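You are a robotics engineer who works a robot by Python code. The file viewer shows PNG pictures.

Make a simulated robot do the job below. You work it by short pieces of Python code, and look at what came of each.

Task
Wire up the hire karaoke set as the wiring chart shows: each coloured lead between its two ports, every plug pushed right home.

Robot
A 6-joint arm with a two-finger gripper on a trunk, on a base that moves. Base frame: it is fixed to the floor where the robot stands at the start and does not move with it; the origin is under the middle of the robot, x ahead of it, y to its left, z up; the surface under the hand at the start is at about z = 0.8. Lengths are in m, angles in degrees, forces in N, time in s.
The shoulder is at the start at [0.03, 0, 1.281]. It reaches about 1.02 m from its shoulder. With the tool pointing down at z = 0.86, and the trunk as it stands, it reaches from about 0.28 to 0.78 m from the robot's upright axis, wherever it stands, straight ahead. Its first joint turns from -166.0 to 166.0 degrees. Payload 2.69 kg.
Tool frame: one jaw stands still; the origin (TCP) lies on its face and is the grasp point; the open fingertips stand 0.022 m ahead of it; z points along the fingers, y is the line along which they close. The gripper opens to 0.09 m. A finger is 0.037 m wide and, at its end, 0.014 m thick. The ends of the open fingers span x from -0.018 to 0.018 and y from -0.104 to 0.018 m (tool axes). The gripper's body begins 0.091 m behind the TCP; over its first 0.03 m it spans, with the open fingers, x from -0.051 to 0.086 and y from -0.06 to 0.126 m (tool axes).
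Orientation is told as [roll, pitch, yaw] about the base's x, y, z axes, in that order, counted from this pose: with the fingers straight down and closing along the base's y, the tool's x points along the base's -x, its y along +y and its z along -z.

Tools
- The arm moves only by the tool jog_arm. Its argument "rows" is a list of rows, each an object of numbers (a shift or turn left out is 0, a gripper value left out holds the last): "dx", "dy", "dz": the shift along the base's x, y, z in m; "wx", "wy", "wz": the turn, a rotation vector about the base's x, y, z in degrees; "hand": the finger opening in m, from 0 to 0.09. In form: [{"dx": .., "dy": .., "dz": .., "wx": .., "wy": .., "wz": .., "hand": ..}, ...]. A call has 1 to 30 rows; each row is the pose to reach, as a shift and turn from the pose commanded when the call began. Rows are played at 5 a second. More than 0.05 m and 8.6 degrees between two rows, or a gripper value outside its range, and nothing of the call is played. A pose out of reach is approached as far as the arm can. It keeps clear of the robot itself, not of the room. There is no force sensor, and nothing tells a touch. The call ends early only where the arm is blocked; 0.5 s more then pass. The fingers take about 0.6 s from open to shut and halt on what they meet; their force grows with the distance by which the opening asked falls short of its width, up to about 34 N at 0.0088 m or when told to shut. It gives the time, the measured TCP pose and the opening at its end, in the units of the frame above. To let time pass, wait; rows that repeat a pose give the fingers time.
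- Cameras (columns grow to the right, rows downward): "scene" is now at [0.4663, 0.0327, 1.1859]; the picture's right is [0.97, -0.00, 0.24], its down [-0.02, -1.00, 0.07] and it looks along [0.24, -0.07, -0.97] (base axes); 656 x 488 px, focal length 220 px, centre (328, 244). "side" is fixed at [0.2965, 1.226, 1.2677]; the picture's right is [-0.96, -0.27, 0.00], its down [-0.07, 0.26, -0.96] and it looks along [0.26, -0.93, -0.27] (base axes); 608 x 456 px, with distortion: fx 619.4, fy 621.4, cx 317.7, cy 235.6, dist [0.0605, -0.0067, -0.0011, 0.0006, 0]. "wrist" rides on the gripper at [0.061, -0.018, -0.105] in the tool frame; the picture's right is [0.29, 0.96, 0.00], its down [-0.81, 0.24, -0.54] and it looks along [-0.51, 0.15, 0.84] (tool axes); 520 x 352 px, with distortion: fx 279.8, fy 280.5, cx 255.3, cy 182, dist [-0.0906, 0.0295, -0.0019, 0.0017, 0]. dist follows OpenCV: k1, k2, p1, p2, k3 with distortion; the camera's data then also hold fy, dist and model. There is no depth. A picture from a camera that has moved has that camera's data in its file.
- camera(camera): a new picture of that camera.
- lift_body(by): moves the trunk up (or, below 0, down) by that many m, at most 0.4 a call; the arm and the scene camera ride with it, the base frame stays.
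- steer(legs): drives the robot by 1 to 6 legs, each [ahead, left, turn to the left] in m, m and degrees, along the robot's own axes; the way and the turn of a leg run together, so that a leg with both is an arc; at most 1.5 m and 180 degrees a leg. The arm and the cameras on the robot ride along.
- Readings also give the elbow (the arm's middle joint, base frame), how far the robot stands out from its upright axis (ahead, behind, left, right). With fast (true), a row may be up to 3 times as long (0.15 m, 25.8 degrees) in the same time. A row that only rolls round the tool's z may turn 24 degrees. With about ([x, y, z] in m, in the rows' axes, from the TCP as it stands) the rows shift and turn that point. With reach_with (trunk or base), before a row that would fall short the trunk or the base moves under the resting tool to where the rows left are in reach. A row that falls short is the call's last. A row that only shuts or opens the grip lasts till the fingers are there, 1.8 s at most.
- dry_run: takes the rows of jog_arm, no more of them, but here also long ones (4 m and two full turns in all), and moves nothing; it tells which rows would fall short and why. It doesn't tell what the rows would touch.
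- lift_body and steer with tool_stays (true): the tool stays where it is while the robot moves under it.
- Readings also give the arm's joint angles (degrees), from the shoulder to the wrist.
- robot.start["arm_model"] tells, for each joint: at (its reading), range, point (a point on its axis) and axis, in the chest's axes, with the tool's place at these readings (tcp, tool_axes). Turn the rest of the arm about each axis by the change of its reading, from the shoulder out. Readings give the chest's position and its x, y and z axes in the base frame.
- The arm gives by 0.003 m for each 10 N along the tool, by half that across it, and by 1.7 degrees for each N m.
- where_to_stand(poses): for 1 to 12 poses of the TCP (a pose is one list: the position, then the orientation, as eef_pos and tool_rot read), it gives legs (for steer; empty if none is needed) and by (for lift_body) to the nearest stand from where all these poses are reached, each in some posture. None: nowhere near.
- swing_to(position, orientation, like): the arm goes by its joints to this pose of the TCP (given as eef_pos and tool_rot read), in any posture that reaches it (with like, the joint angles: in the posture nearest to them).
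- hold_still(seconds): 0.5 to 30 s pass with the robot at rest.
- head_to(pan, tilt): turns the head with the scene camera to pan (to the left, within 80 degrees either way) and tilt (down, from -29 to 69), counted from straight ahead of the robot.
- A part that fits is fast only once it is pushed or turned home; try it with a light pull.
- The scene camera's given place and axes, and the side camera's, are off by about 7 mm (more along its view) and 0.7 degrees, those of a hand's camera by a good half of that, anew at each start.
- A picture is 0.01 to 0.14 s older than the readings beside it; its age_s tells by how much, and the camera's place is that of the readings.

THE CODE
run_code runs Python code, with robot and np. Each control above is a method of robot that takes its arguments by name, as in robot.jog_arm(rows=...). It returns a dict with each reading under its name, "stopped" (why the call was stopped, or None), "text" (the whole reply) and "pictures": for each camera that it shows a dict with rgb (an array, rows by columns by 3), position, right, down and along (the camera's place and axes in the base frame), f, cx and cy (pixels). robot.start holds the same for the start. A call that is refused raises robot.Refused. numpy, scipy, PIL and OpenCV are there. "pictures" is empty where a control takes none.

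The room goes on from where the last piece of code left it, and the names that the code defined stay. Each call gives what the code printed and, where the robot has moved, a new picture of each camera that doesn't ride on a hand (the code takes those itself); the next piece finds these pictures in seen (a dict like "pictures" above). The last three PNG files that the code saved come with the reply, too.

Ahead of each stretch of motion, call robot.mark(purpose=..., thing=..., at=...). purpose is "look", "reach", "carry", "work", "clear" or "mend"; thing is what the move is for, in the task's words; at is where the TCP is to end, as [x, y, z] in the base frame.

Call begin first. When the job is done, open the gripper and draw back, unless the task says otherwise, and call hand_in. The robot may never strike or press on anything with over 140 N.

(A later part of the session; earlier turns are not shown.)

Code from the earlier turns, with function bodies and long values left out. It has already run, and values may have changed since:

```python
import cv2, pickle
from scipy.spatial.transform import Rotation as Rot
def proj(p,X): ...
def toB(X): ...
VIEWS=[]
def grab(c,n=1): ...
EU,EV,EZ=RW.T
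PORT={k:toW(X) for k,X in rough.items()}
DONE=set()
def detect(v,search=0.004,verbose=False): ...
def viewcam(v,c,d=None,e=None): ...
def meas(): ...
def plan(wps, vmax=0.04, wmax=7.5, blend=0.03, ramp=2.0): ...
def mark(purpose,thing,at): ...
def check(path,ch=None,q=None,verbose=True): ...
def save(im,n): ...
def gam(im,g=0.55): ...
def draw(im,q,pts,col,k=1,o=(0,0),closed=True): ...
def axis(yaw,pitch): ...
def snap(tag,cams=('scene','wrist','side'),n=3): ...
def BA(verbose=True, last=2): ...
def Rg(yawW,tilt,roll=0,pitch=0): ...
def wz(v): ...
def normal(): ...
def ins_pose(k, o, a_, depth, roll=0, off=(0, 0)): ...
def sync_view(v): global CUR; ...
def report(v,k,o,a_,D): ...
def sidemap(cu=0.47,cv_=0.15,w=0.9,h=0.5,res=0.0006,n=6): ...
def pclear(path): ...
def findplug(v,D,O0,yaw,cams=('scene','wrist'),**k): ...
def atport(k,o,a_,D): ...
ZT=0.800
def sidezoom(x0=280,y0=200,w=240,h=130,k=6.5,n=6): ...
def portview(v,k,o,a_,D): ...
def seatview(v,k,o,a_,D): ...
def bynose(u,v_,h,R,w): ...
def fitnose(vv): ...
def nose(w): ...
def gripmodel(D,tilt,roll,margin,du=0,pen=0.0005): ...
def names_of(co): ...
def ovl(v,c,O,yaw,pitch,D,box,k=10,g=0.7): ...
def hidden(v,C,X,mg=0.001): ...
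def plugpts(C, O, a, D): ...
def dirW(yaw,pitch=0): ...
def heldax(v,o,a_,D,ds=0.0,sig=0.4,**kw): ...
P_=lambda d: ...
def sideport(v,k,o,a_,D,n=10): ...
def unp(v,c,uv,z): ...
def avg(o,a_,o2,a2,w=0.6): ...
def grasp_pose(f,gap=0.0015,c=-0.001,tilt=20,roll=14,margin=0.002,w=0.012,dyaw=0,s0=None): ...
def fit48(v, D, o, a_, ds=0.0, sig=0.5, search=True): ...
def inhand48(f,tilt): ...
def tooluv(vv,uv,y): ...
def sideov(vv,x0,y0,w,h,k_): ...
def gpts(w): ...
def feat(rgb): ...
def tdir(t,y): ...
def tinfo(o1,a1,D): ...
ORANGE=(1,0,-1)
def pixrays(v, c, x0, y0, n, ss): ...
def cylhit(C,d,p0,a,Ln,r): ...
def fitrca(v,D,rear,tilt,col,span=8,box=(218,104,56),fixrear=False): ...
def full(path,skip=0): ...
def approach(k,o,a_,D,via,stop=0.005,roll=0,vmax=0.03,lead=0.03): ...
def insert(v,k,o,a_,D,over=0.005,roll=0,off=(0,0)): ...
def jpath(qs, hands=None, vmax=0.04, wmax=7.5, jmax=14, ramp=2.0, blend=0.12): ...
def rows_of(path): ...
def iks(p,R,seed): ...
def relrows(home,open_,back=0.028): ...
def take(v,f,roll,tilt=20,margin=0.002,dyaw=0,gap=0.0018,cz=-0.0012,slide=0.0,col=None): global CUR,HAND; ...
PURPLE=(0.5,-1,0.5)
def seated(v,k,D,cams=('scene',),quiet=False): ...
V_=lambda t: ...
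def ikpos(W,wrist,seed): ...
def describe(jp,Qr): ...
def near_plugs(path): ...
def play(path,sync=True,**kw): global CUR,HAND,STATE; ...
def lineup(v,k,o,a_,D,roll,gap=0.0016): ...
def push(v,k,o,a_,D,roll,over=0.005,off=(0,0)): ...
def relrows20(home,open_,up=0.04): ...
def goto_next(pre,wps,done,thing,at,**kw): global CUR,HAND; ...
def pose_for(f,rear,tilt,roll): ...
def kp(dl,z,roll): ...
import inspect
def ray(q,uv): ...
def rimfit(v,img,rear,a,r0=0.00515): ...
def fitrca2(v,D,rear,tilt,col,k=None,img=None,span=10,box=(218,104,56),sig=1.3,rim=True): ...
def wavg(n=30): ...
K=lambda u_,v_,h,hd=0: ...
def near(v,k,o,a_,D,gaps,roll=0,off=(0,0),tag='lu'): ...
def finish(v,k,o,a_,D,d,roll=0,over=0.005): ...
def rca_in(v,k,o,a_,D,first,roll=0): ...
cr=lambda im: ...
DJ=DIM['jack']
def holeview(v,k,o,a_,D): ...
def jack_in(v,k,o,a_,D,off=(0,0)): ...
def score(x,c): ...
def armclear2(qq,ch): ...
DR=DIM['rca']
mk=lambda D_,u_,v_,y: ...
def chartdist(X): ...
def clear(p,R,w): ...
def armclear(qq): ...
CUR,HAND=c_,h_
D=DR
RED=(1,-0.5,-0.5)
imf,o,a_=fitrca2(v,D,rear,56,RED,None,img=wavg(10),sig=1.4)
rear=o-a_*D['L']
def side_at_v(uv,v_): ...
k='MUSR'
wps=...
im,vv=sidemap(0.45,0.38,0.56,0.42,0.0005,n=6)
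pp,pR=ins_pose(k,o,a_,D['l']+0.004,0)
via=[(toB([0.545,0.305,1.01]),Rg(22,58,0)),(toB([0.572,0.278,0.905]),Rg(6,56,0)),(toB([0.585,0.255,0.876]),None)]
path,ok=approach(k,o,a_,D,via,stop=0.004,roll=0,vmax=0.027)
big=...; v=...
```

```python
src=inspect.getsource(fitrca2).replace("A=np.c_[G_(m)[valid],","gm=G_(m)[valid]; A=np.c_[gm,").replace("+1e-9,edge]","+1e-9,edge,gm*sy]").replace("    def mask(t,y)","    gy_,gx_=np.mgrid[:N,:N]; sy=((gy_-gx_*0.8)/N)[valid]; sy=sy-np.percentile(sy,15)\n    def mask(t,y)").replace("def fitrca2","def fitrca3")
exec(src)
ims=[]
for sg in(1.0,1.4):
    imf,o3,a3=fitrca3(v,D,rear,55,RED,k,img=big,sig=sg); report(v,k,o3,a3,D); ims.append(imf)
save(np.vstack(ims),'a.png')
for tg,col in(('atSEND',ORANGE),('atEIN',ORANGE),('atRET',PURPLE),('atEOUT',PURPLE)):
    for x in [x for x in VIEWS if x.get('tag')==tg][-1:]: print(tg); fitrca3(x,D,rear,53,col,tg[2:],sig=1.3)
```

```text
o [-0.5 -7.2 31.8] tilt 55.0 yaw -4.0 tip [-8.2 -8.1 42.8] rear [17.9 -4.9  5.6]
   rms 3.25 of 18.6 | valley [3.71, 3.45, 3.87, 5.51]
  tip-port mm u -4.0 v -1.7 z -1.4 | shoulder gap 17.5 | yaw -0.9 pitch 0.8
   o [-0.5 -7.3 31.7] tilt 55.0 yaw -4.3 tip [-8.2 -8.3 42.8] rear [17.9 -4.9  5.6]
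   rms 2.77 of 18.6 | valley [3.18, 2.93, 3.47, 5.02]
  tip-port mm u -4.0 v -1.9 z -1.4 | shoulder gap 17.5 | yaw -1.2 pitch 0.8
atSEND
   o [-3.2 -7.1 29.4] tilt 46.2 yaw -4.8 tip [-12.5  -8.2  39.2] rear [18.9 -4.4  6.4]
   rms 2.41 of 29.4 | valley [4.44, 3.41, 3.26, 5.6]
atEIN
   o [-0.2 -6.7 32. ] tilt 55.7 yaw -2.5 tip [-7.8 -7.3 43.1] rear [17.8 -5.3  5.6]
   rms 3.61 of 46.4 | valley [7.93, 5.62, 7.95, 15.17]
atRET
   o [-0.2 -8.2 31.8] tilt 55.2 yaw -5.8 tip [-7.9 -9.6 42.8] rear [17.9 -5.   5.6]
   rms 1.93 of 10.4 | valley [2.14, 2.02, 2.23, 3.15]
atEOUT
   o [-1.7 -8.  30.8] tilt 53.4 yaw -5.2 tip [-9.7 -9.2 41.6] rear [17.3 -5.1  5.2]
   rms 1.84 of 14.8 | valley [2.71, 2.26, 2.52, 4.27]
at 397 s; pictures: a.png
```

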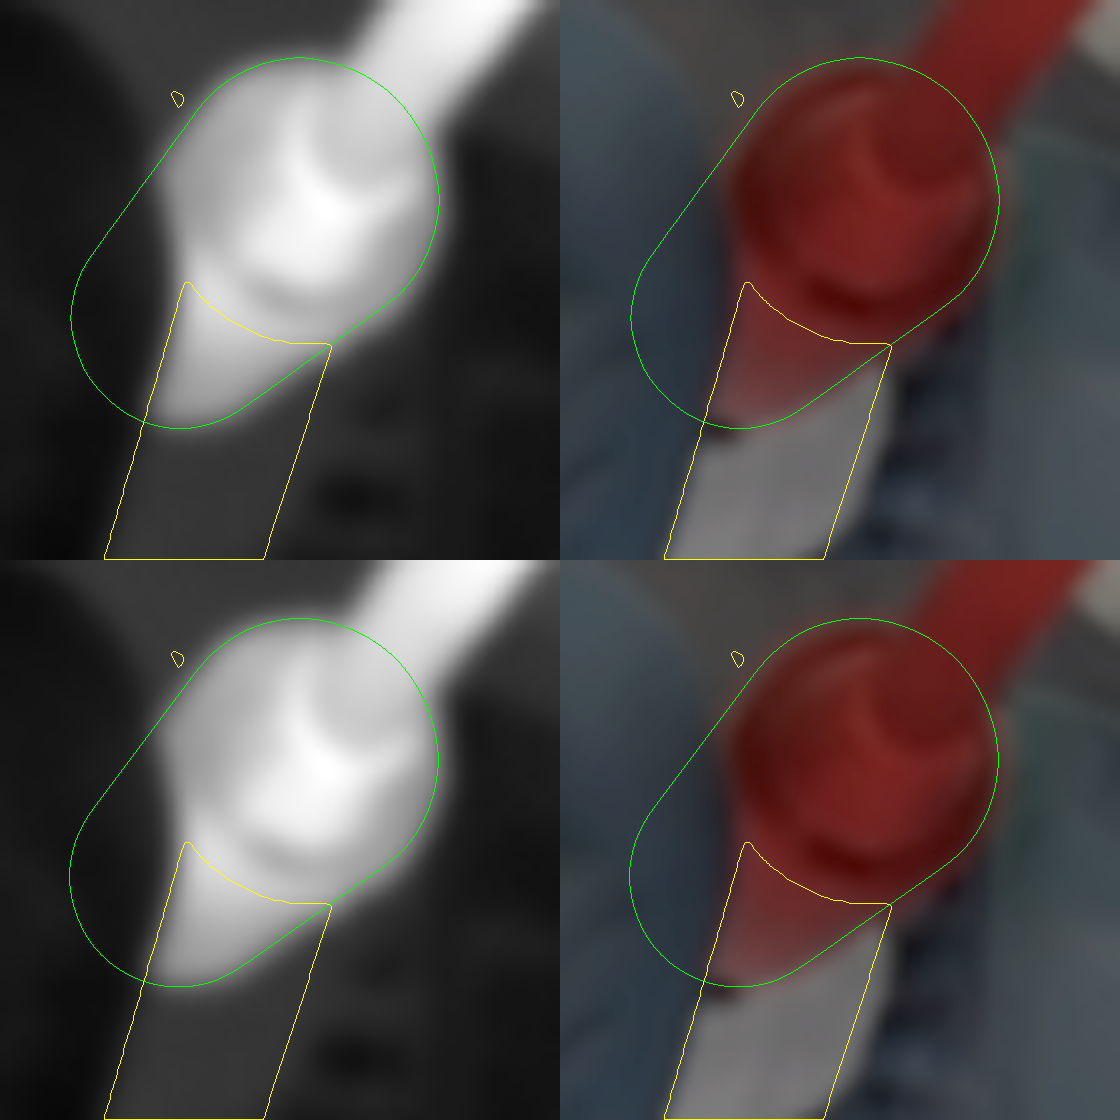

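```python
o,a_=avg(o,a_,o3,a3,0.65)
exec(inspect.getsource(rca_in).replace(">0.0005: print",">0.0011: print"))
mark("work","first red plug into AMP MUSIC R",ins_pose(k,o,a_,0)[0])
v,d,HOME=rca_in(v,k,o,a_,D,[0.003,0.0018])
```

```text
t 397.5 W [0.6337 0.2423 0.8658] err mm [-1.1 -0.   0.1] deg [-0.   0.2  0.2] width 0.0089 j [-9.5, 58.5, 0.0, 108.2, 32.8, -43.5, -8.7]
  tip-port mm u -2.4 v -0.2 z 0.4 | shoulder gap 15.9 | yaw 0.1 pitch -0.2
t 398.4 W [0.6383 0.2415 0.8656] err mm [-0.8 -0.8 -0.1] deg [-0.1  0.4 -0.1] width 0.0082 j [-9.3, 58.7, 0.0, 107.3, 33.2, -42.9, -9.3]
  tip-port mm u 2.1 v -0.3 z 0.5 | shoulder gap 11.4 | yaw -0.2 pitch -0.3
  rim shift [0.1 0.2 0.1]
t 400.2 W [0.651  0.2421 0.8641] err mm [-4.1 -0.3 -1.6] deg [ 0.2  0.3 -0.4] width 0.0082 j [-8.6, 59.6, 0.0, 105.0, 33.3, -41.6, -10.0]
  tip-port mm u 13.9 v 0.1 z -1.2 | shoulder gap -0.4 | yaw -0.4 pitch -0.2
  rim shift [0.4 0.1 0.3]
at 400 s; pictures: scene, side, a.png
```

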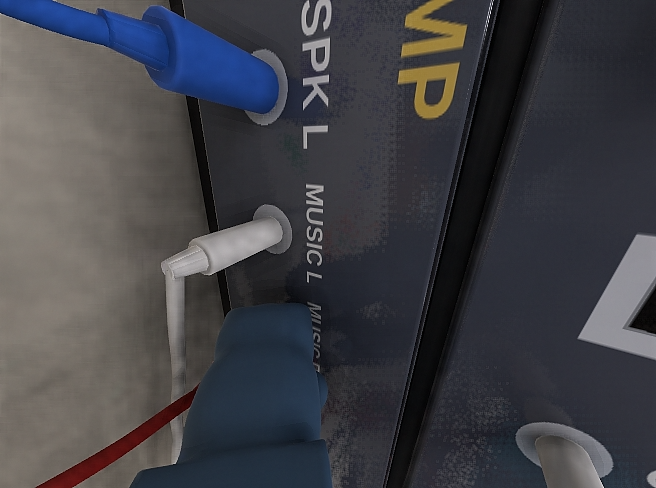

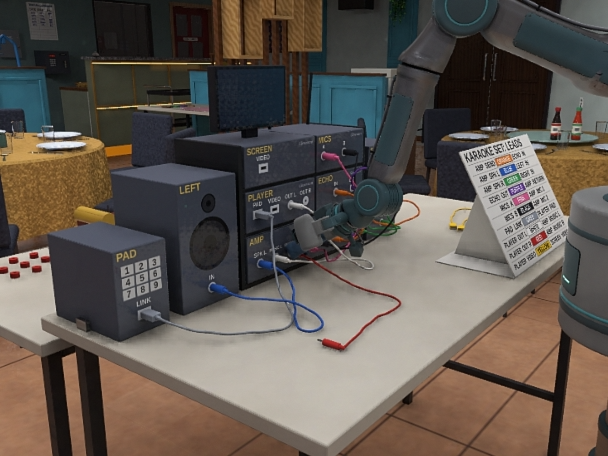

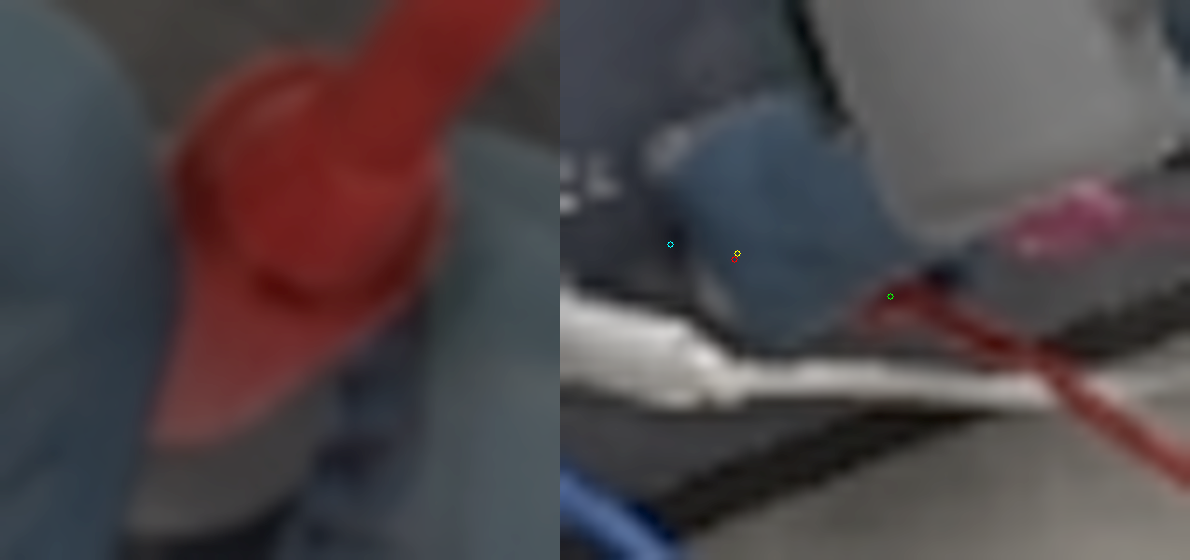

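```python
v2=snap('chk',n=12); v2['obs']={}; detect(v2,0.002); v2['obs']={kk:oo for kk,oo in v2['obs'].items() if kk[1]!='MUSR'}; BA(False); print(list(v2['obs']))
def ringzoom(v,k,D,n=50,c='scene'):
    t=np.linspace(0,2*np.pi,80); C=np.outer(np.cos(t),EV)+np.outer(np.sin(t),EZ); O=toB(PORT[k]); q=viewcam(v,c); c0=np.round(proj(q,O)[0]).astype(int)
    n=int(max(24,np.ptp(proj(q,O+C*0.0107),axis=0).max()*1.35)); x0,y0=c0-n//2; kk=560/n; M=np.float32([[kk,0,-x0*kk+kk/2-0.5],[0,kk,-y0*kk+kk/2-0.5]])
    im=np.ascontiguousarray(gam(cv2.warpAffine(v['pics'][c]['rgb'],M,(560,560),flags=cv2.INTER_CUBIC),0.7))
    draw(im,q,O+C*0.0107,(255,255,0),kk,(x0,y0)); draw(im,q,O+C*D['R'],(255,0,0),kk,(x0,y0)); draw(im,q,O+C*D['R']-normal()*0.0015,(0,255,0),kk,(x0,y0)); return im
g1=seated(v2,'MUSL',DR); g2=seated(v2,'SPKL',DJ)
save(np.hstack([ringzoom(v2,'MUSL',DR),ringzoom(v2,'SPKL',DJ),ringzoom(v2,'OUTL',DR)]),'a.png')
for tg in('inSEND','inEIN','inRET','inEOUT','inMUSL','inOUTL','inMUSR'):
    for x in [x for x in VIEWS if x.get('tag')==tg]:
        e=x.get('e',np.zeros(6)); p=x['pos']+e[:3]; R=Rot.from_rotvec(e[3:]).as_matrix()@x['R']; n=normal(); fr=p+R@np.array([-0.0167,0.001,0.022])
        print(tg,'width',x['width'],'front corner to port plane mm %.1f'%((toB(PORT[tg[2:]])-fr)@n*1e3),'tilt %.1f'%np.degrees(np.arcsin(R[:,2]@n)))
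```

```text
[('side', 'PVID'), ('side', 'OUTR'), ('side', 'SVID')]
MUSL gap mm 0.3 +- 0.2 off [-0.1  0. ] yaw 0.2 pitch -0.7 R 5.90
SPKL gap mm 0.2 +- 0.1 off [-0.3 -0.1] yaw 0.6 pitch 0.5 R 7.37
inSEND width 0.0069 front corner to port plane mm -0.0 tilt 46.9
inEIN width 0.0083 front corner to port plane mm -0.2 tilt 55.1
inRET width 0.0085 front corner to port plane mm 0.4 tilt 55.2
inEOUT width 0.008 front corner to port plane mm 2.8 tilt 53.0
inMUSL width 0.0 front corner to port plane mm -0.9 tilt 52.8
inMUSL width 0.0085 front corner to port plane mm -0.2 tilt 54.5
inOUTL width 0.0081 front corner to port plane mm 0.5 tilt 54.2
inMUSR width 0.0082 front corner to port plane mm -1.3 tilt 54.8
at 400 s; pictures: a.png
```

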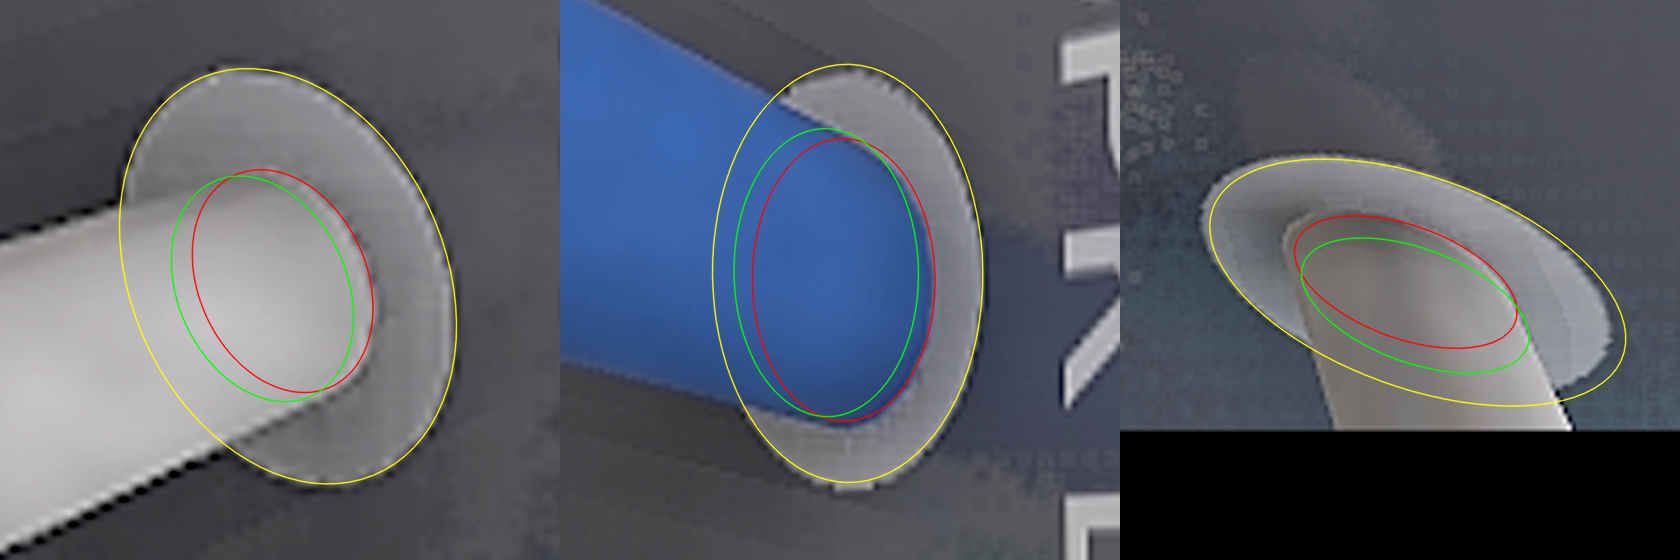

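```python
DONE.add('MUSR')
f=findplug(v2,D,[0.398,0.522],10,cams=('side',),lat=0.012,ax=0.012,dyaw=20); save(f['im'],'b.png')
KW=dict(tilt=56,roll=7.5,margin=0.0014,dyaw=-3)
gp,gR=grasp_pose(f,w=0.026,**KW); pg=gp+EZ*0.026
wps=[(toB([0.575,0.262,0.895]),Rg(4,55,0),0.026),(toB([0.50,0.32,0.935]),Rg(6,56,2)),(pg+EZ*0.045-EV*0.05+EU*0.005,gR),(pg,gR)]
v=goto_next(relrows(HOME,0.018),wps,"red plug in AMP MUSIC R","second red plug",gp)
f=findplug(v,D,f['O'],f['yaw'],lat=0.008,ax=0.008,dyaw=12); save(np.hstack([f['im'],wz(v)]),'a.png')
```

```text
plug [384.35 507.92 805.72  -0.62  -0.63   0.  ] sd [0.76 0.74 0.3  1.83 0.66 0.01] n [42] inl 35 / 42
OK rows 18 err 0.0000 min [-53.  48.  94.  33. -53. -17.] max [ -9.  64. 122.  89. -42.  -7.] step [5. 5. 7. 7. 2. 3.]
  clear of panel, chart (mm) [  6 203] at rows [0 0] of 15
  arm clear of chart, cabinets [186 168] at [0 1]
  plugs {'OUTL': 39, 'MUSR': 12, 'MUSL': 21, 'MIC1': 27}
t 401.6 W [0.6488 0.2459 0.865 ] err mm [ 0.9  1.5 -0.7] deg [ 0.2 -0.2  0.1] width 0.0185 j [-9.0, 59.5, 0.0, 105.6, 32.7, -42.7, -9.4]
t 405.2 W [0.3578 0.5146 0.8554] err mm [2.2 2.2 0.2] deg [-0.  -0.1 -0.1] width 0.0264 j [-53.4, 64.2, 0.0, 94.6, 88.7, -53.3, -16.3]
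plug [391.18 498.05 805.72 -16.54   0.08   0.  ] sd [0.24 0.13 0.23 0.86 0.64 0.01] n [11, 10] inl 12 / 21
at 405 s; pictures: scene, side, b.png, a.png
```

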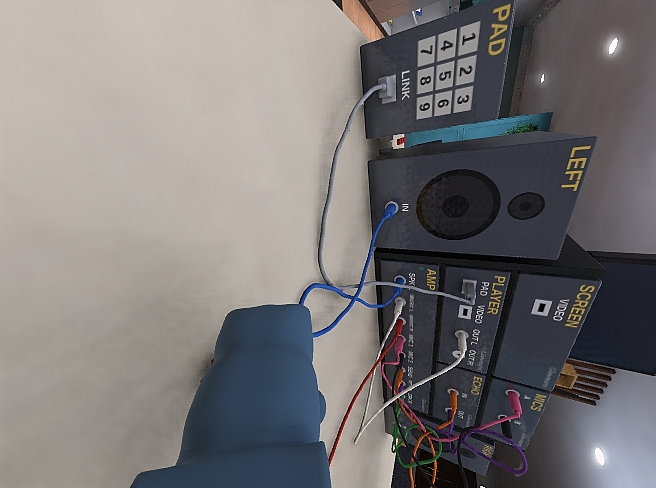

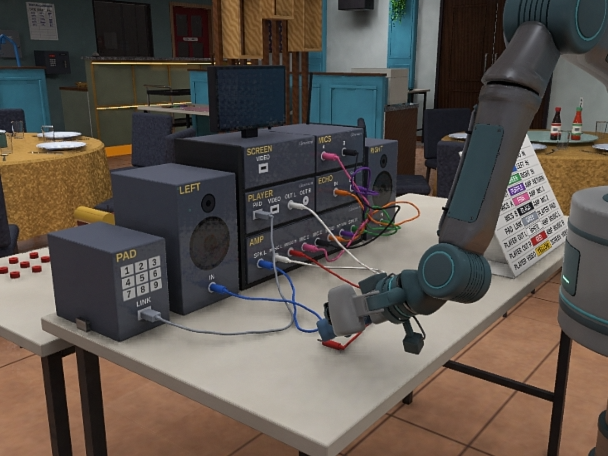

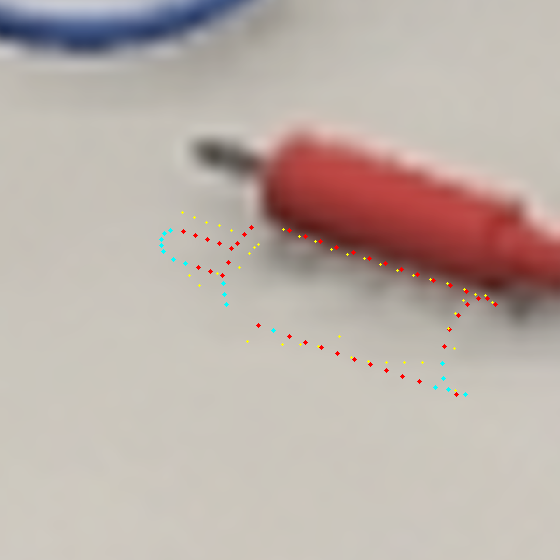

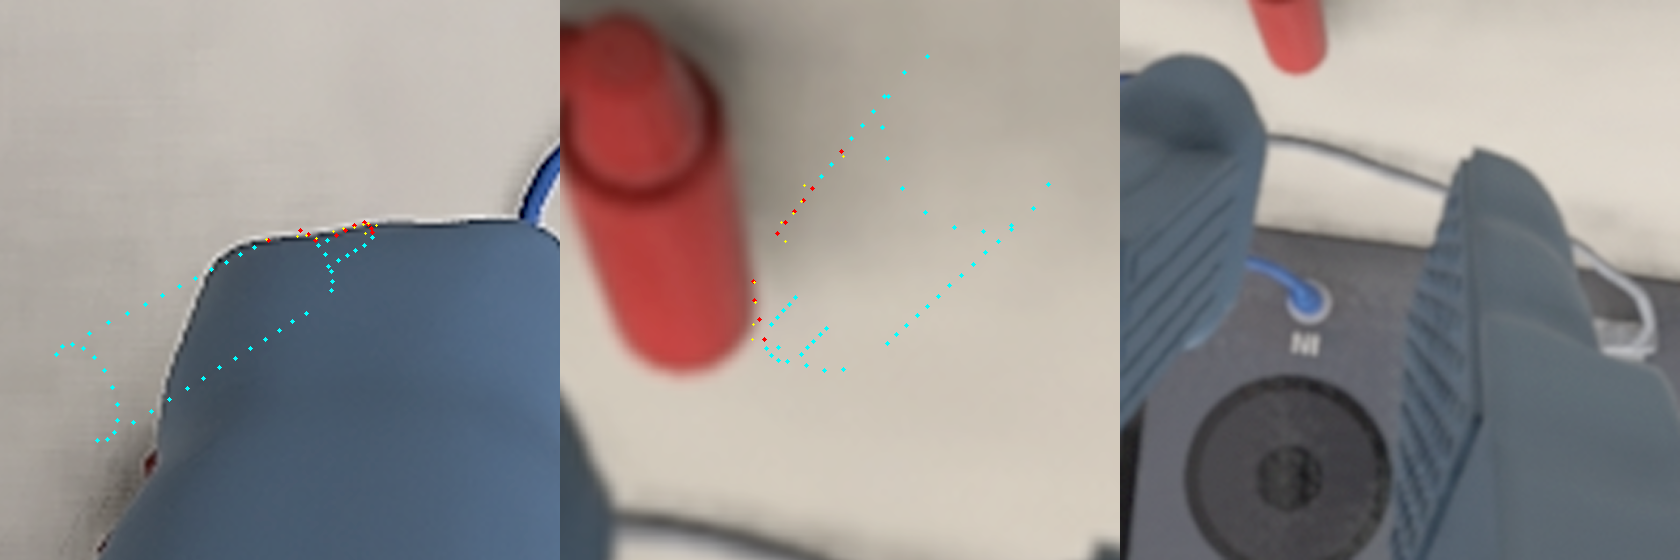

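```python
v=snap('pre',n=6); v['pics']['side']=dict(v['pics']['side'],rgb=grab('side',10)['rgb']); detect(v,0.003); BA(False)
f=findplug(v,D,[0.387,0.487],0,cams=('wrist','side'),lat=0.005,ax=0.006,dyaw=8); save(f['im'],'a.png')
```

```text
plug [395.92 486.68 806.04   1.44  -0.15   0.  ] sd [0.25 0.08 0.1  0.19 0.18 0.01] n [44, 49] inl 87 / 93
at 405 s; pictures: a.png
```

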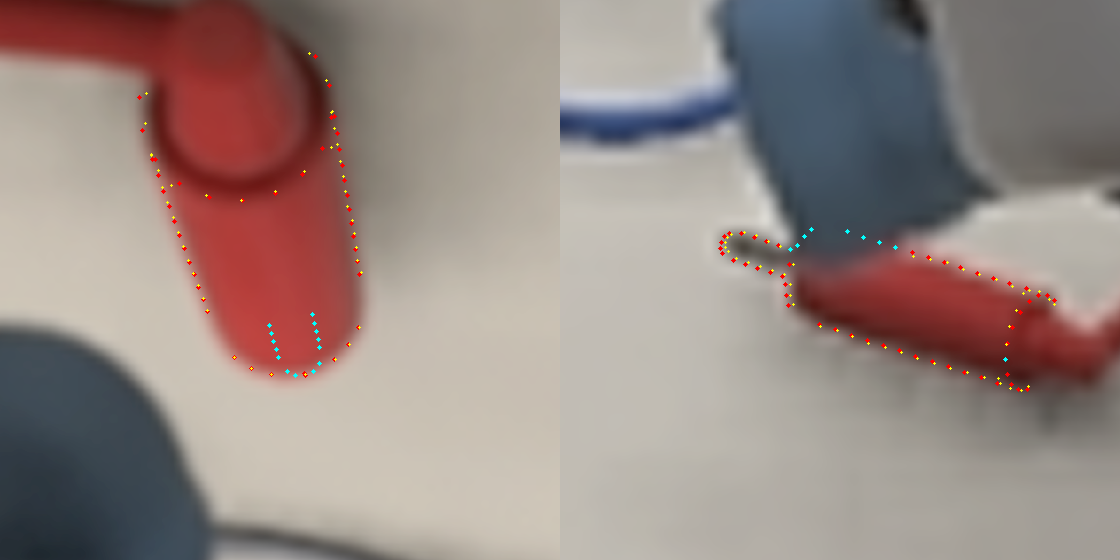

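```python
sync_view(v); gp,gR=grasp_pose(f,w=0.026,**KW); mark("reach","second red plug",gp)
path=plan([(gp+EZ*0.021,gR)],vmax=0.015,ramp=1.5); play(path+[path[-1]]); v=snap('pre'); detect(v,0.003); BA(False)
f1=findplug(v,D,f['O'],f['yaw'],lat=0.003,ax=0.004,dyaw=4); save(f1['im'],'b.png')
if np.linalg.norm(f1['O']-f['O'])<0.004:
    f=f1; v,_,o,a_=take(v,f,7.5,tilt=56,margin=0.0014,dyaw=-3,col=RED); CUR=list(meas())
    rear=(toB(f['O'])-axis(f['yaw'],0)*D['L']-v['pos'])@v['R']; rear[1]=-0.0046
    imf,o,a_=fitrca3(v,D,rear,56,RED,None,img=wavg(10),sig=1.3); save(imf,'a.png')
```

```text
t 406.6 W [0.3649 0.4905 0.8489] err mm [-2.2  0.4 -1.3] deg [-0.1 -0.1 -0.2] width 0.0264 j [-51.6, 63.3, 0.0, 99.6, 82.3, -52.4, -11.4]
plug [395.4  486.83 806.01   1.52   0.17   0.  ] sd [0.09 0.05 0.07 0.15 0.17 0.01] n [32, 43] inl 71 / 75
  clear of panel, chart (mm) [280 450] at rows [1 0] of 3
t 407.5 W [0.3667 0.4914 0.8306] err mm [0.1 1.  0.8] deg [ 0.3 -0.3  0.2] width 0.0173 j [-51.5, 65.7, 0.0, 98.4, 80.5, -52.5, -9.3]
t 409.3 W [0.3656 0.4876 0.826 ] err mm [-0.9 -2.   1.4] deg [-0.4  0.5  0.1] width 0.0086 j [-51.3, 65.9, 0.0, 98.3, 80.8, -51.8, -9.9]
  rear by the earlier look [17.5 -4.4  8.8]
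   o [-3.9 -6.6 32.6] tilt 48.7 yaw -3.6 tip [-12.8  -7.4  42.7] rear [17.2 -4.6  8.6]
   rms 13.8 of 31.3
   o [-3.8 -6.8 32.7] tilt 49.3 yaw -4.0 tip [-12.6  -7.7  42.9] rear [17.  -4.6  8.5]
   rms 6.86 of 33.1 | valley [11.86, 9.0, 9.79, 15.08]
at 409 s; pictures: scene, side, b.png, a.png
```

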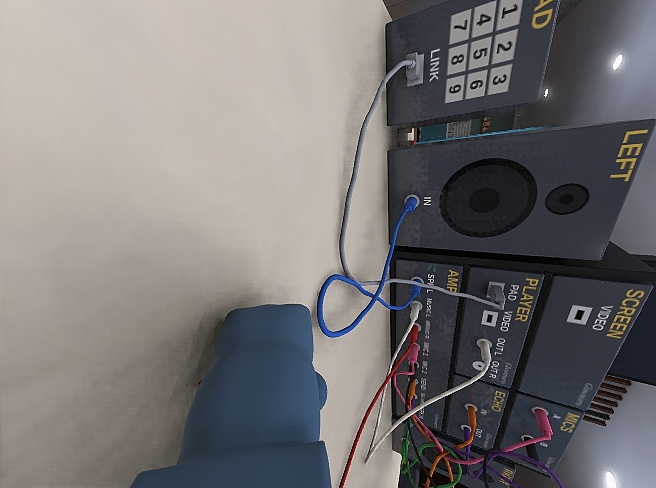

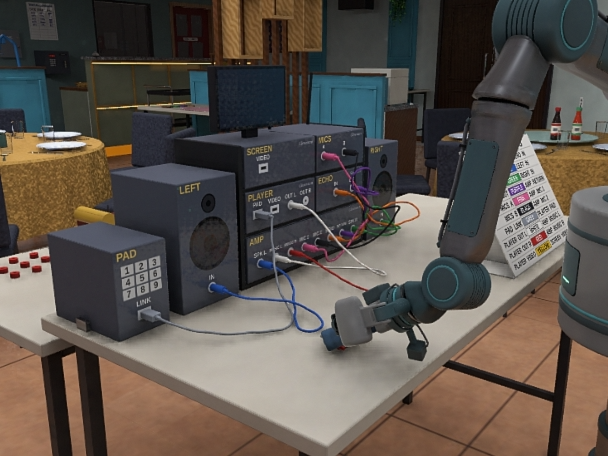

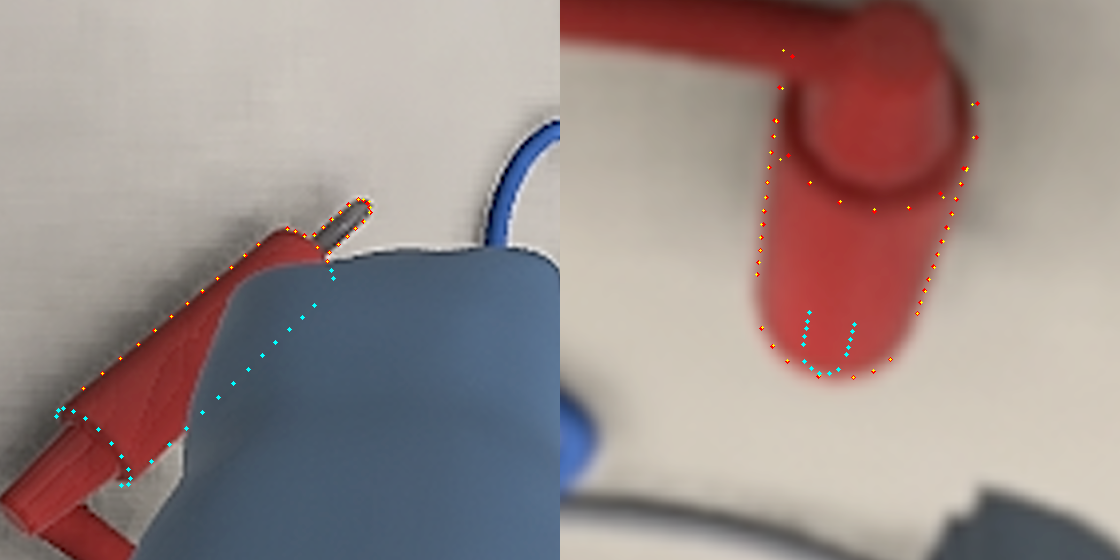

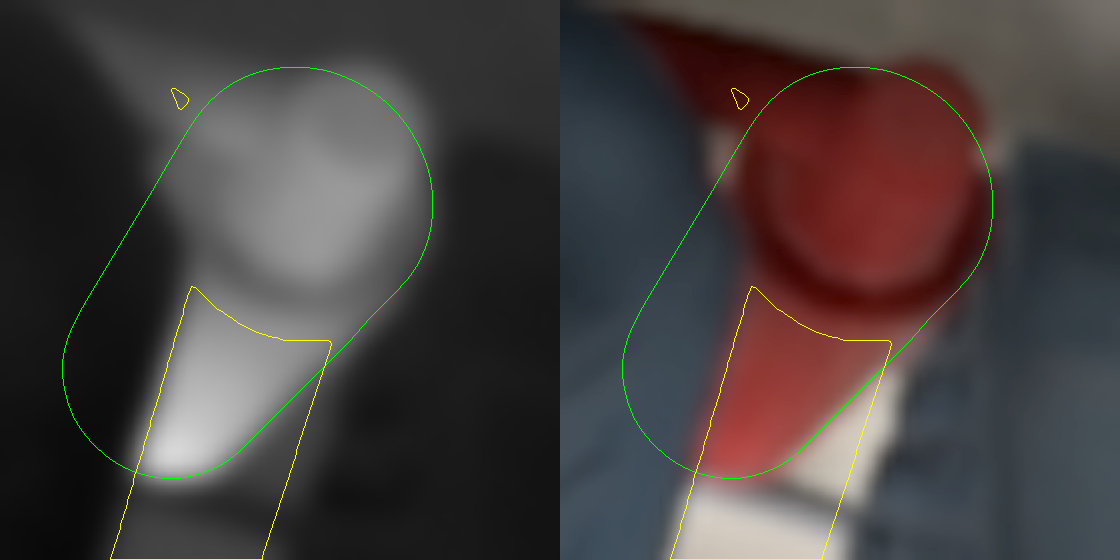

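```python
k='OUTR'; rear=o-a_*D['L']; pp,pR=ins_pose(k,o,a_,D['l']+0.004,0)
via=[(CUR[0]+EZ*0.04-EV*0.012+EU*0.004,CUR[1]),(toB([0.44,0.37,0.94]),Rg(0,54,4)),(toB([0.555,0.205,0.99]),None)]
path,ok=approach(k,o,a_,D,via,stop=0.004,roll=0,vmax=0.03); near_plugs(path)
if ok:
    mark("carry","second red plug to PLAYER OUT R",pp)
    play(path); v=atport(k,o,a_,D); big=wavg(12); imf,o2,a2=fitrca3(v,D,rear,49,RED,k,img=big,sig=1.3); report(v,k,o2,a2,D)
    save(np.hstack([imf,wz(v)]),'a.png'); save(sidezoom(230,150,200,190,5.5,n=6),'b.png')
```

```text
OK rows 22 err 0.0000 min [-51.  36.  98.  33. -52. -16.] max [ -3.  66. 127.  81. -29. -10.] step [4. 4. 4. 4. 2. 1.]
  clear of panel, chart (mm) [ 18 147] at rows [20 16] of 22
  arm clear of chart, cabinets [160 173] at [17 21]
  plugs {'OUTL': 26, 'MA': 42}
t 413.8 W [0.6327 0.1874 0.9731] err mm [ 0.5  0.3 -1.2] deg [ 0.4 -0.1 -0.2] width 0.0086 j [-3.2, 41.2, 0.0, 116.3, 33.0, -29.3, -15.2]
  rings [('scene', 'PVID'), ('scene', 'OUTR'), ('wrist', 'PVID'), ('wrist', 'SVID')]
  tip-port mm u -3.5 v 0.7 z -0.5 | shoulder gap 17.0 | yaw -0.1 pitch 0.1
   o [-4.  -6.6 32.5] tilt 48.8 yaw -4.0 tip [-12.9  -7.6  42.7] rear [17.1 -4.4  8.5]
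   rms 5.38 of 33.0 | valley [7.27, 6.22, 6.68, 9.28]
  tip-port mm u -3.5 v 0.9 z -0.1 | shoulder gap 17.0 | yaw -0.1 pitch 0.7
at 414 s; pictures: scene, side, a.png, b.png
```

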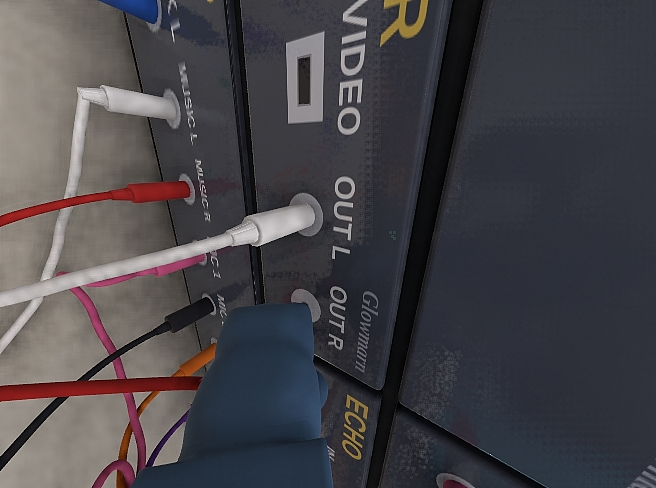

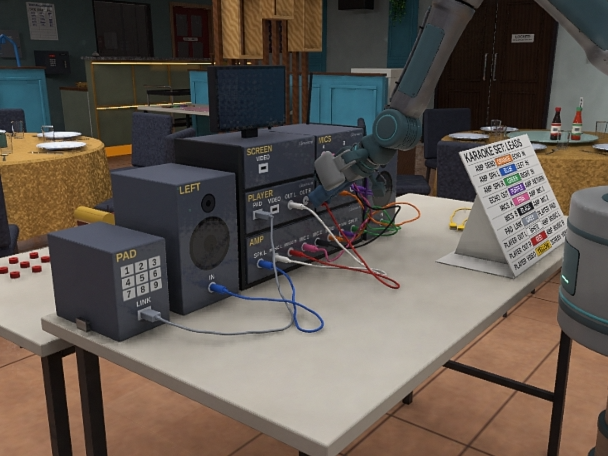

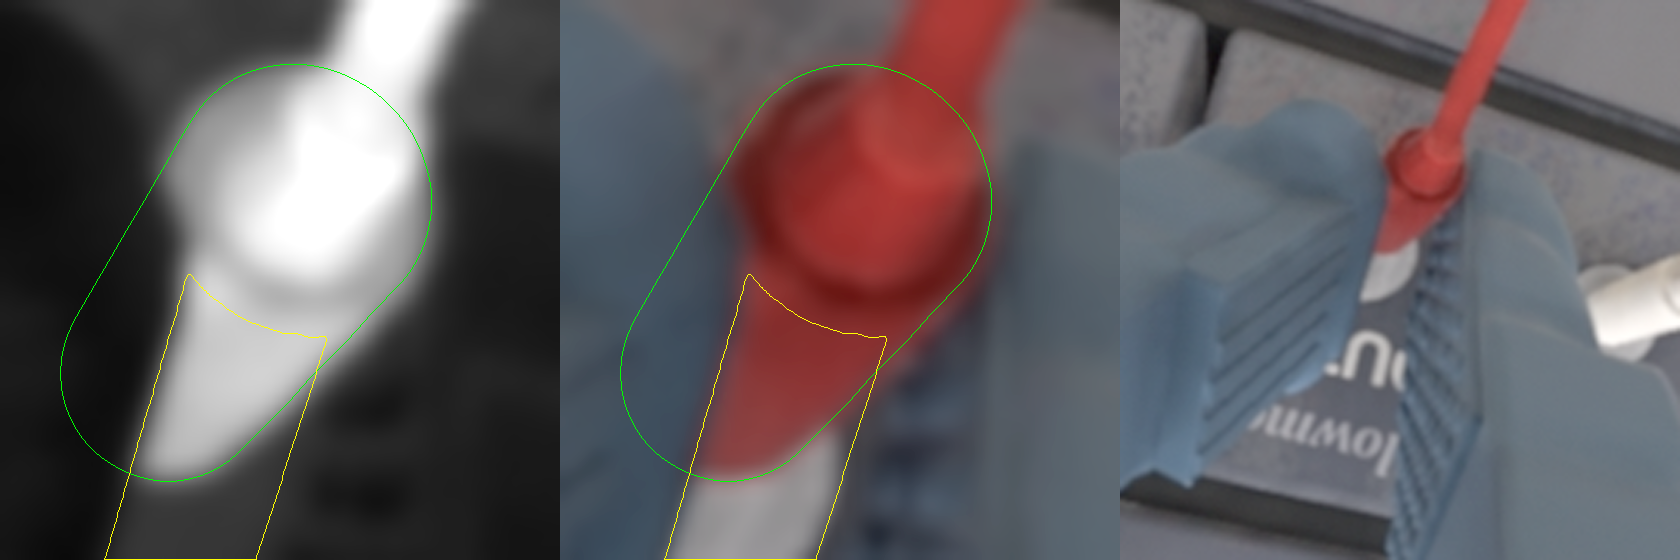

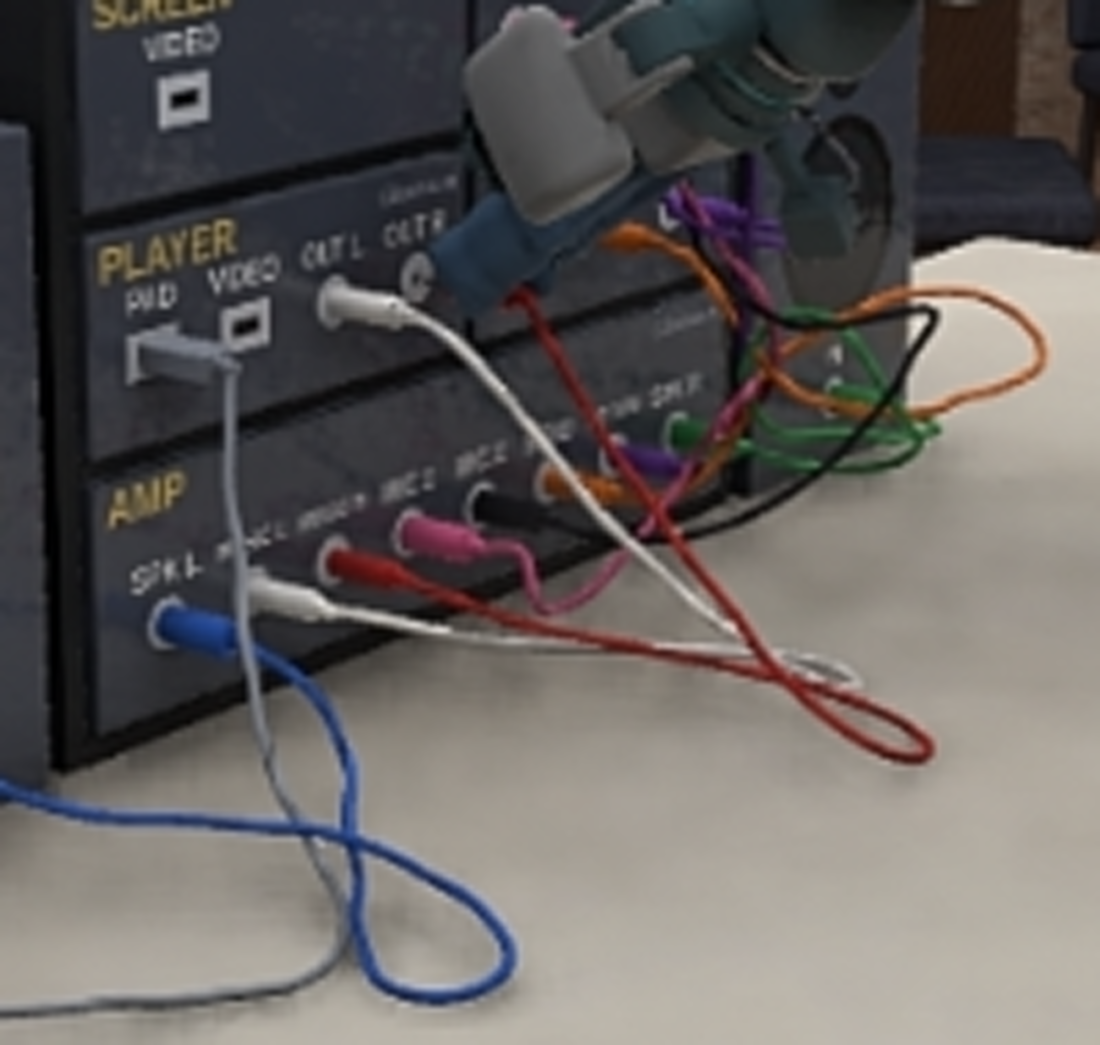

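```python
o,a_=avg(o,a_,o2,a2,0.6)
mark("work","second red plug into PLAYER OUT R",ins_pose(k,o,a_,0)[0])
v,d,HOME=rca_in(v,k,o,a_,D,[0.0025,0.0016])
v2=snap('chk',n=10); detect(v2,0.002); v2['obs']={kk:oo for kk,oo in v2['obs'].items() if kk[1]!=k}; BA(False)
for k_ in('MUSR','MUSL','OUTL'): seated(v2,k_,DR)
save(np.hstack([ringzoom(v2,'MUSR',DR),ringzoom(v2,'MUSL',DR),ringzoom(v2,'OUTL',DR)]),'b.png')
```

```text
t 414.5 W [0.6346 0.187  0.9744] err mm [ 0.  -0.   0.1] deg [-0.   0.3  0.6] width 0.0086 j [-2.9, 41.1, 0.0, 115.8, 33.3, -28.2, -16.5]
  tip-port mm u -1.5 v 0.2 z -0.4 | shoulder gap 15.0 | yaw 0.4 pitch -0.1
t 415.5 W [0.6384 0.1866 0.9734] err mm [-0.3 -0.4 -0.9] deg [ 0.  -0.2  0.2] width 0.0086 j [-2.9, 41.5, 0.0, 115.1, 34.1, -28.4, -17.0]
  tip-port mm u 3.0 v -0.1 z 0.0 | shoulder gap 10.5 | yaw -0.0 pitch 0.3
  rim shift [-0.1 -0.  -0.1]
t 416.9 W [0.6507 0.1876 0.9748] err mm [-4.   0.5  0.5] deg [-0.1  0.7 -0.2] width 0.0086 j [-2.2, 42.2, 0.0, 112.5, 35.9, -26.0, -19.5]
  tip-port mm u 14.6 v -0.1 z -0.1 | shoulder gap -1.1 | yaw -0.2 pitch -0.5
  rim shift [ 0.5 -0.1  0.4]
MUSR gap mm 0.5 +- 0.3 off [ 0.1 -0. ] yaw 0.1 pitch 0.6 R 5.80
MUSL gap mm 0.2 +- 0.3 off [0. 0.] yaw 0.3 pitch 3.1 R 5.95
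OUTL gap mm 0.1 +- 0.2 off [ 0.1 -0. ] yaw -0.2 pitch -2.1 R 5.87
at 417 s; pictures: scene, side, a.png, b.png
```

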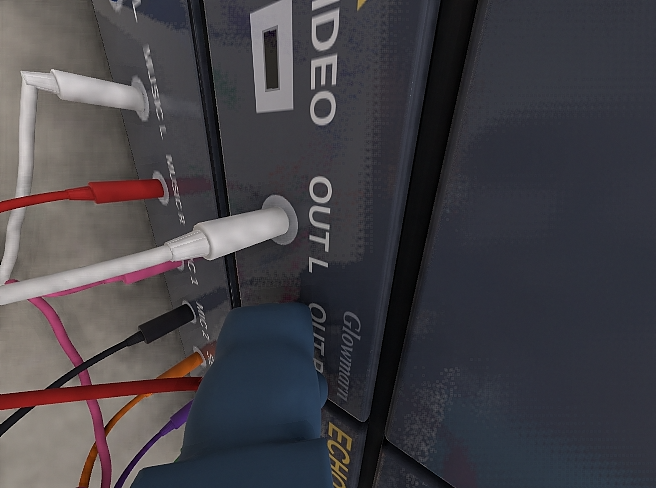

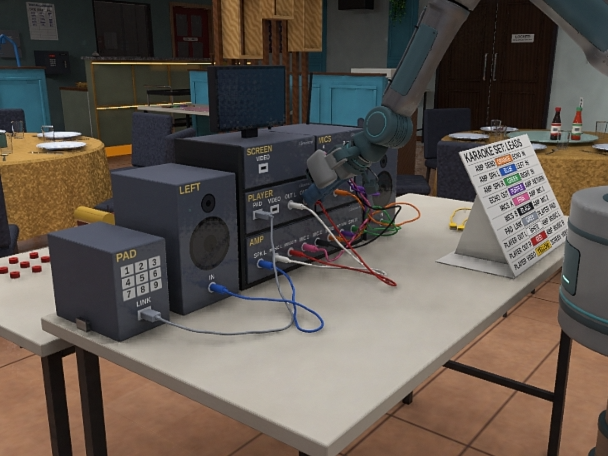

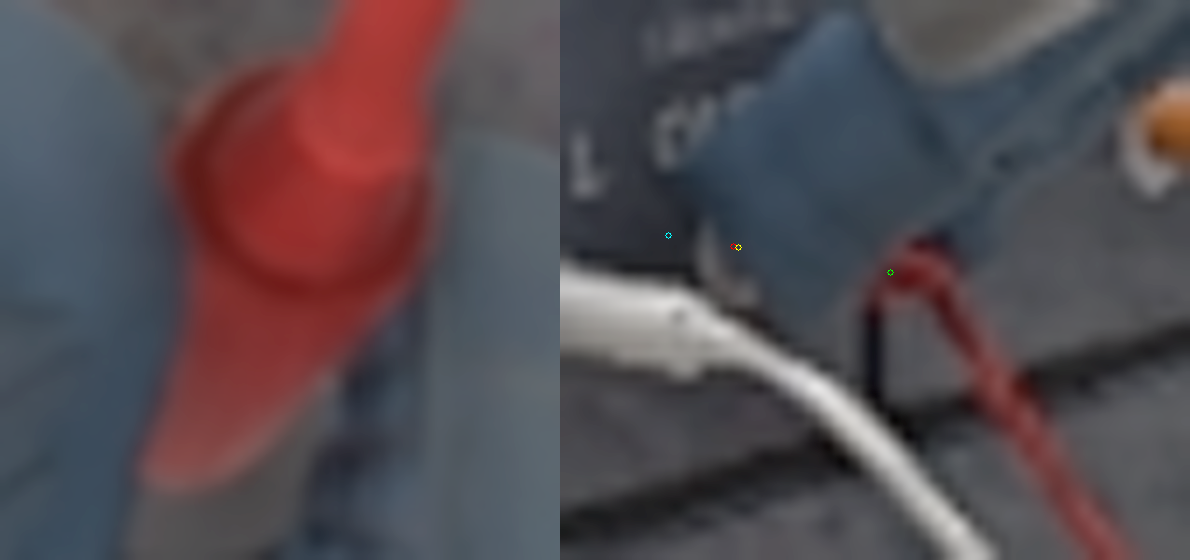

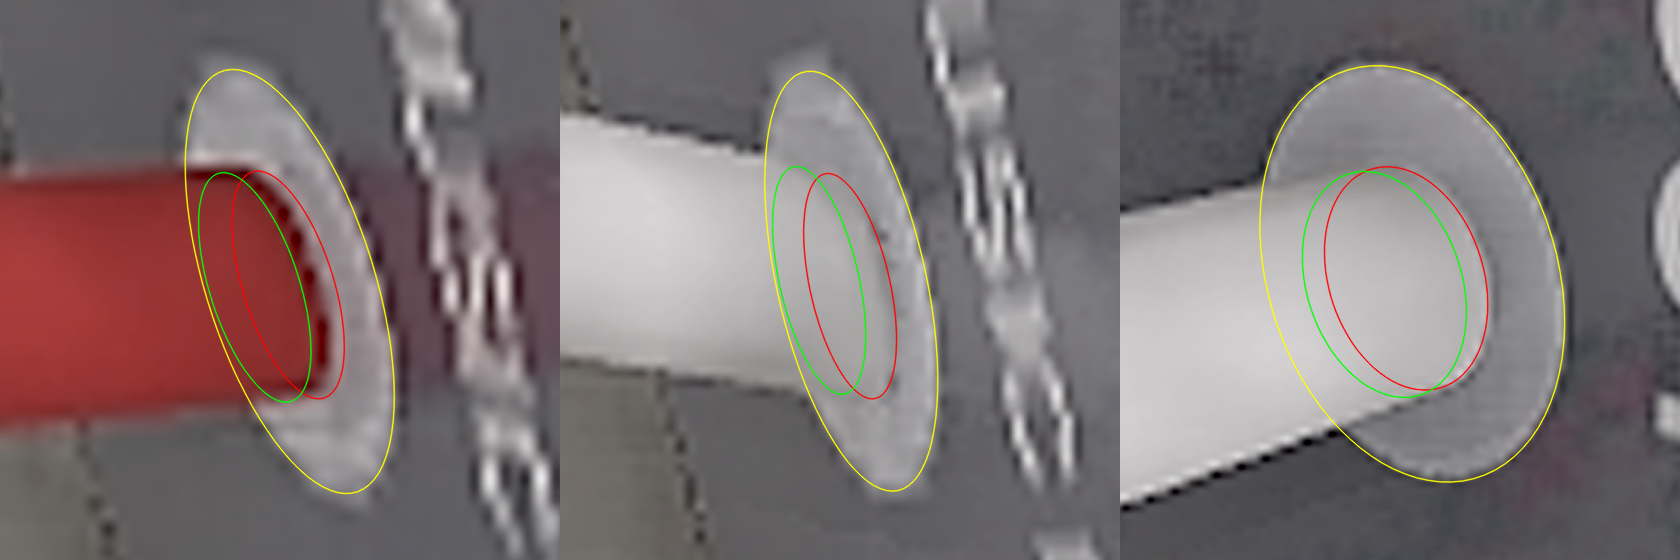

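```python
DONE.add('OUTR')
save(sidezoom(430,195,60,45,22,n=20),'a.png')
vv={'pics':{'side':dict(grab('side',10),cam='side')},'pos':np.zeros(3)}
print(unp(vv,'side',[452.7,227.5],ZT+0.004),unp(vv,'side',[460.5,229],ZT+0.004))
pre=relrows(HOME,0.018); _,Qp=check(pre,verbose=False); q1=Qp[-1]; print(q1.round())
qa=iks(toB([0.575,0.175,1.03]),Rg(6,46,0),q1); print(qa.round())
qb=ikpos([0.555,0.135,1.11],[14,-9,0],qa); qc=ikpos([0.55,0.08,1.165],[10,10,-2],qb); print(qb.round(),qc.round())
qd=iks(toB([0.565,-0.12,1.19]),Rg(8,20,0),[20,20,90,0,40,-20]); print(qd.round())
qe=iks(toB([0.585,-0.37,1.04]),Rg(30,18,0),qd); print(qe.round())
c_,h_=list(CUR),HAND; CUR=[pre[-1][0],pre[-1][1]]; HAND=pre[-1][2]
jp,Qr=jpath([q1,qa,qb,qc,qd,qe],hands=[0.018,0.024,0.03,0.034,0.034,0.034],vmax=0.038); CUR,HAND=c_,h_
describe(jp,Qr); pclear(jp); near_plugs(jp); print(np.array([armclear(x_) for x_ in Qr]).min(0))
```

```text
[ 0.5503 -0.3292] [ 0.5261 -0.3281]
[ -3.  39. 115.  37. -26. -21.]
[ -4.  29. 125.  38. -23. -22.]
[  4.  16. 129.  14.  -9.   0.] [ 11.   8. 124.  10.  10.  -2.]
[ 34.  14. 106.  10.  42. -27.]
[ 59.  42.  84.  22.  49. -81.]
[0.627 0.187 1.001] z [ 0.75  0.06 -0.66] [ -3.  38. 116.  38. -26. -21.]
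[0.604 0.182 1.015] z [ 0.73  0.07 -0.68] [ -4.  34. 120.  38. -25. -21.]
[0.579 0.173 1.039] z [ 0.71  0.1  -0.69] [ -3.  28. 125.  35. -22. -19.]
[0.569 0.161 1.072] z [ 0.7   0.15 -0.7 ] [ -0.  23. 127.  26. -16. -11.]
[0.56  0.142 1.101] z [ 0.68  0.18 -0.71] [  3.  17. 128.  18. -10.  -3.]
[0.556 0.118 1.128] z [ 0.65  0.17 -0.74] [  6.  13. 127.  13.  -3.  -1.]
[0.554 0.091 1.153] z [ 0.61  0.15 -0.78] [ 10.  10. 125.  11.   6.  -2.]
[0.557 0.058 1.166] z [ 0.57  0.12 -0.81] [ 14.   9. 122.  10.  14.  -5.]
[0.565 0.022 1.169] z [ 0.52  0.1  -0.85] [ 18.  10. 119.  10.  19.  -9.]
[ 0.57  -0.014  1.173] z [ 0.48  0.07 -0.87] [ 22.  11. 116.  10.  25. -14.]
[ 0.571 -0.05   1.178] z [ 0.43  0.06 -0.9 ] [ 26.  12. 113.  10.  31. -18.]
[ 0.57  -0.086  1.184] z [ 0.38  0.05 -0.92] [ 30.  13. 109.  10.  36. -23.]
[ 0.569 -0.122  1.185] z [ 0.34  0.05 -0.94] [ 34.  14. 106.  11.  41. -28.]
[ 0.578 -0.155  1.172] z [ 0.32  0.06 -0.95] [ 38.  18. 103.  12.  43. -35.]
[ 0.586 -0.186  1.155] z [ 0.3   0.07 -0.95] [ 41.  22. 100.  14.  44. -42.]
[ 0.592 -0.217  1.137] z [ 0.29  0.08 -0.95] [ 44.  25.  97.  15.  44. -48.]
[ 0.595 -0.248  1.119] z [ 0.28  0.09 -0.96] [ 47.  29.  94.  17.  45. -55.]
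[ 0.596 -0.279  1.1  ] z [ 0.27  0.11 -0.96] [ 50.  32.  92.  18.  46. -62.]
[ 0.595 -0.31   1.08 ] z [ 0.27  0.12 -0.96] [ 53.  36.  89.  19.  47. -68.]
[ 0.591 -0.34   1.06 ] z [ 0.27  0.14 -0.95] [ 56.  39.  86.  21.  48. -74.]
[ 0.587 -0.363  1.045] z [ 0.27  0.15 -0.95] [ 58.  42.  84.  22.  49. -79.]
[ 0.585 -0.37   1.04 ] z [ 0.27  0.15 -0.95] [ 59.  42.  84.  22.  49. -81.]
  clear of panel, chart (mm) [22 67] at rows [ 0 21] of 22
  plugs {'OUTL': 31, 'OUTR': 12, 'MA': 29}
[108 181]
at 417 s; pictures: a.png
```

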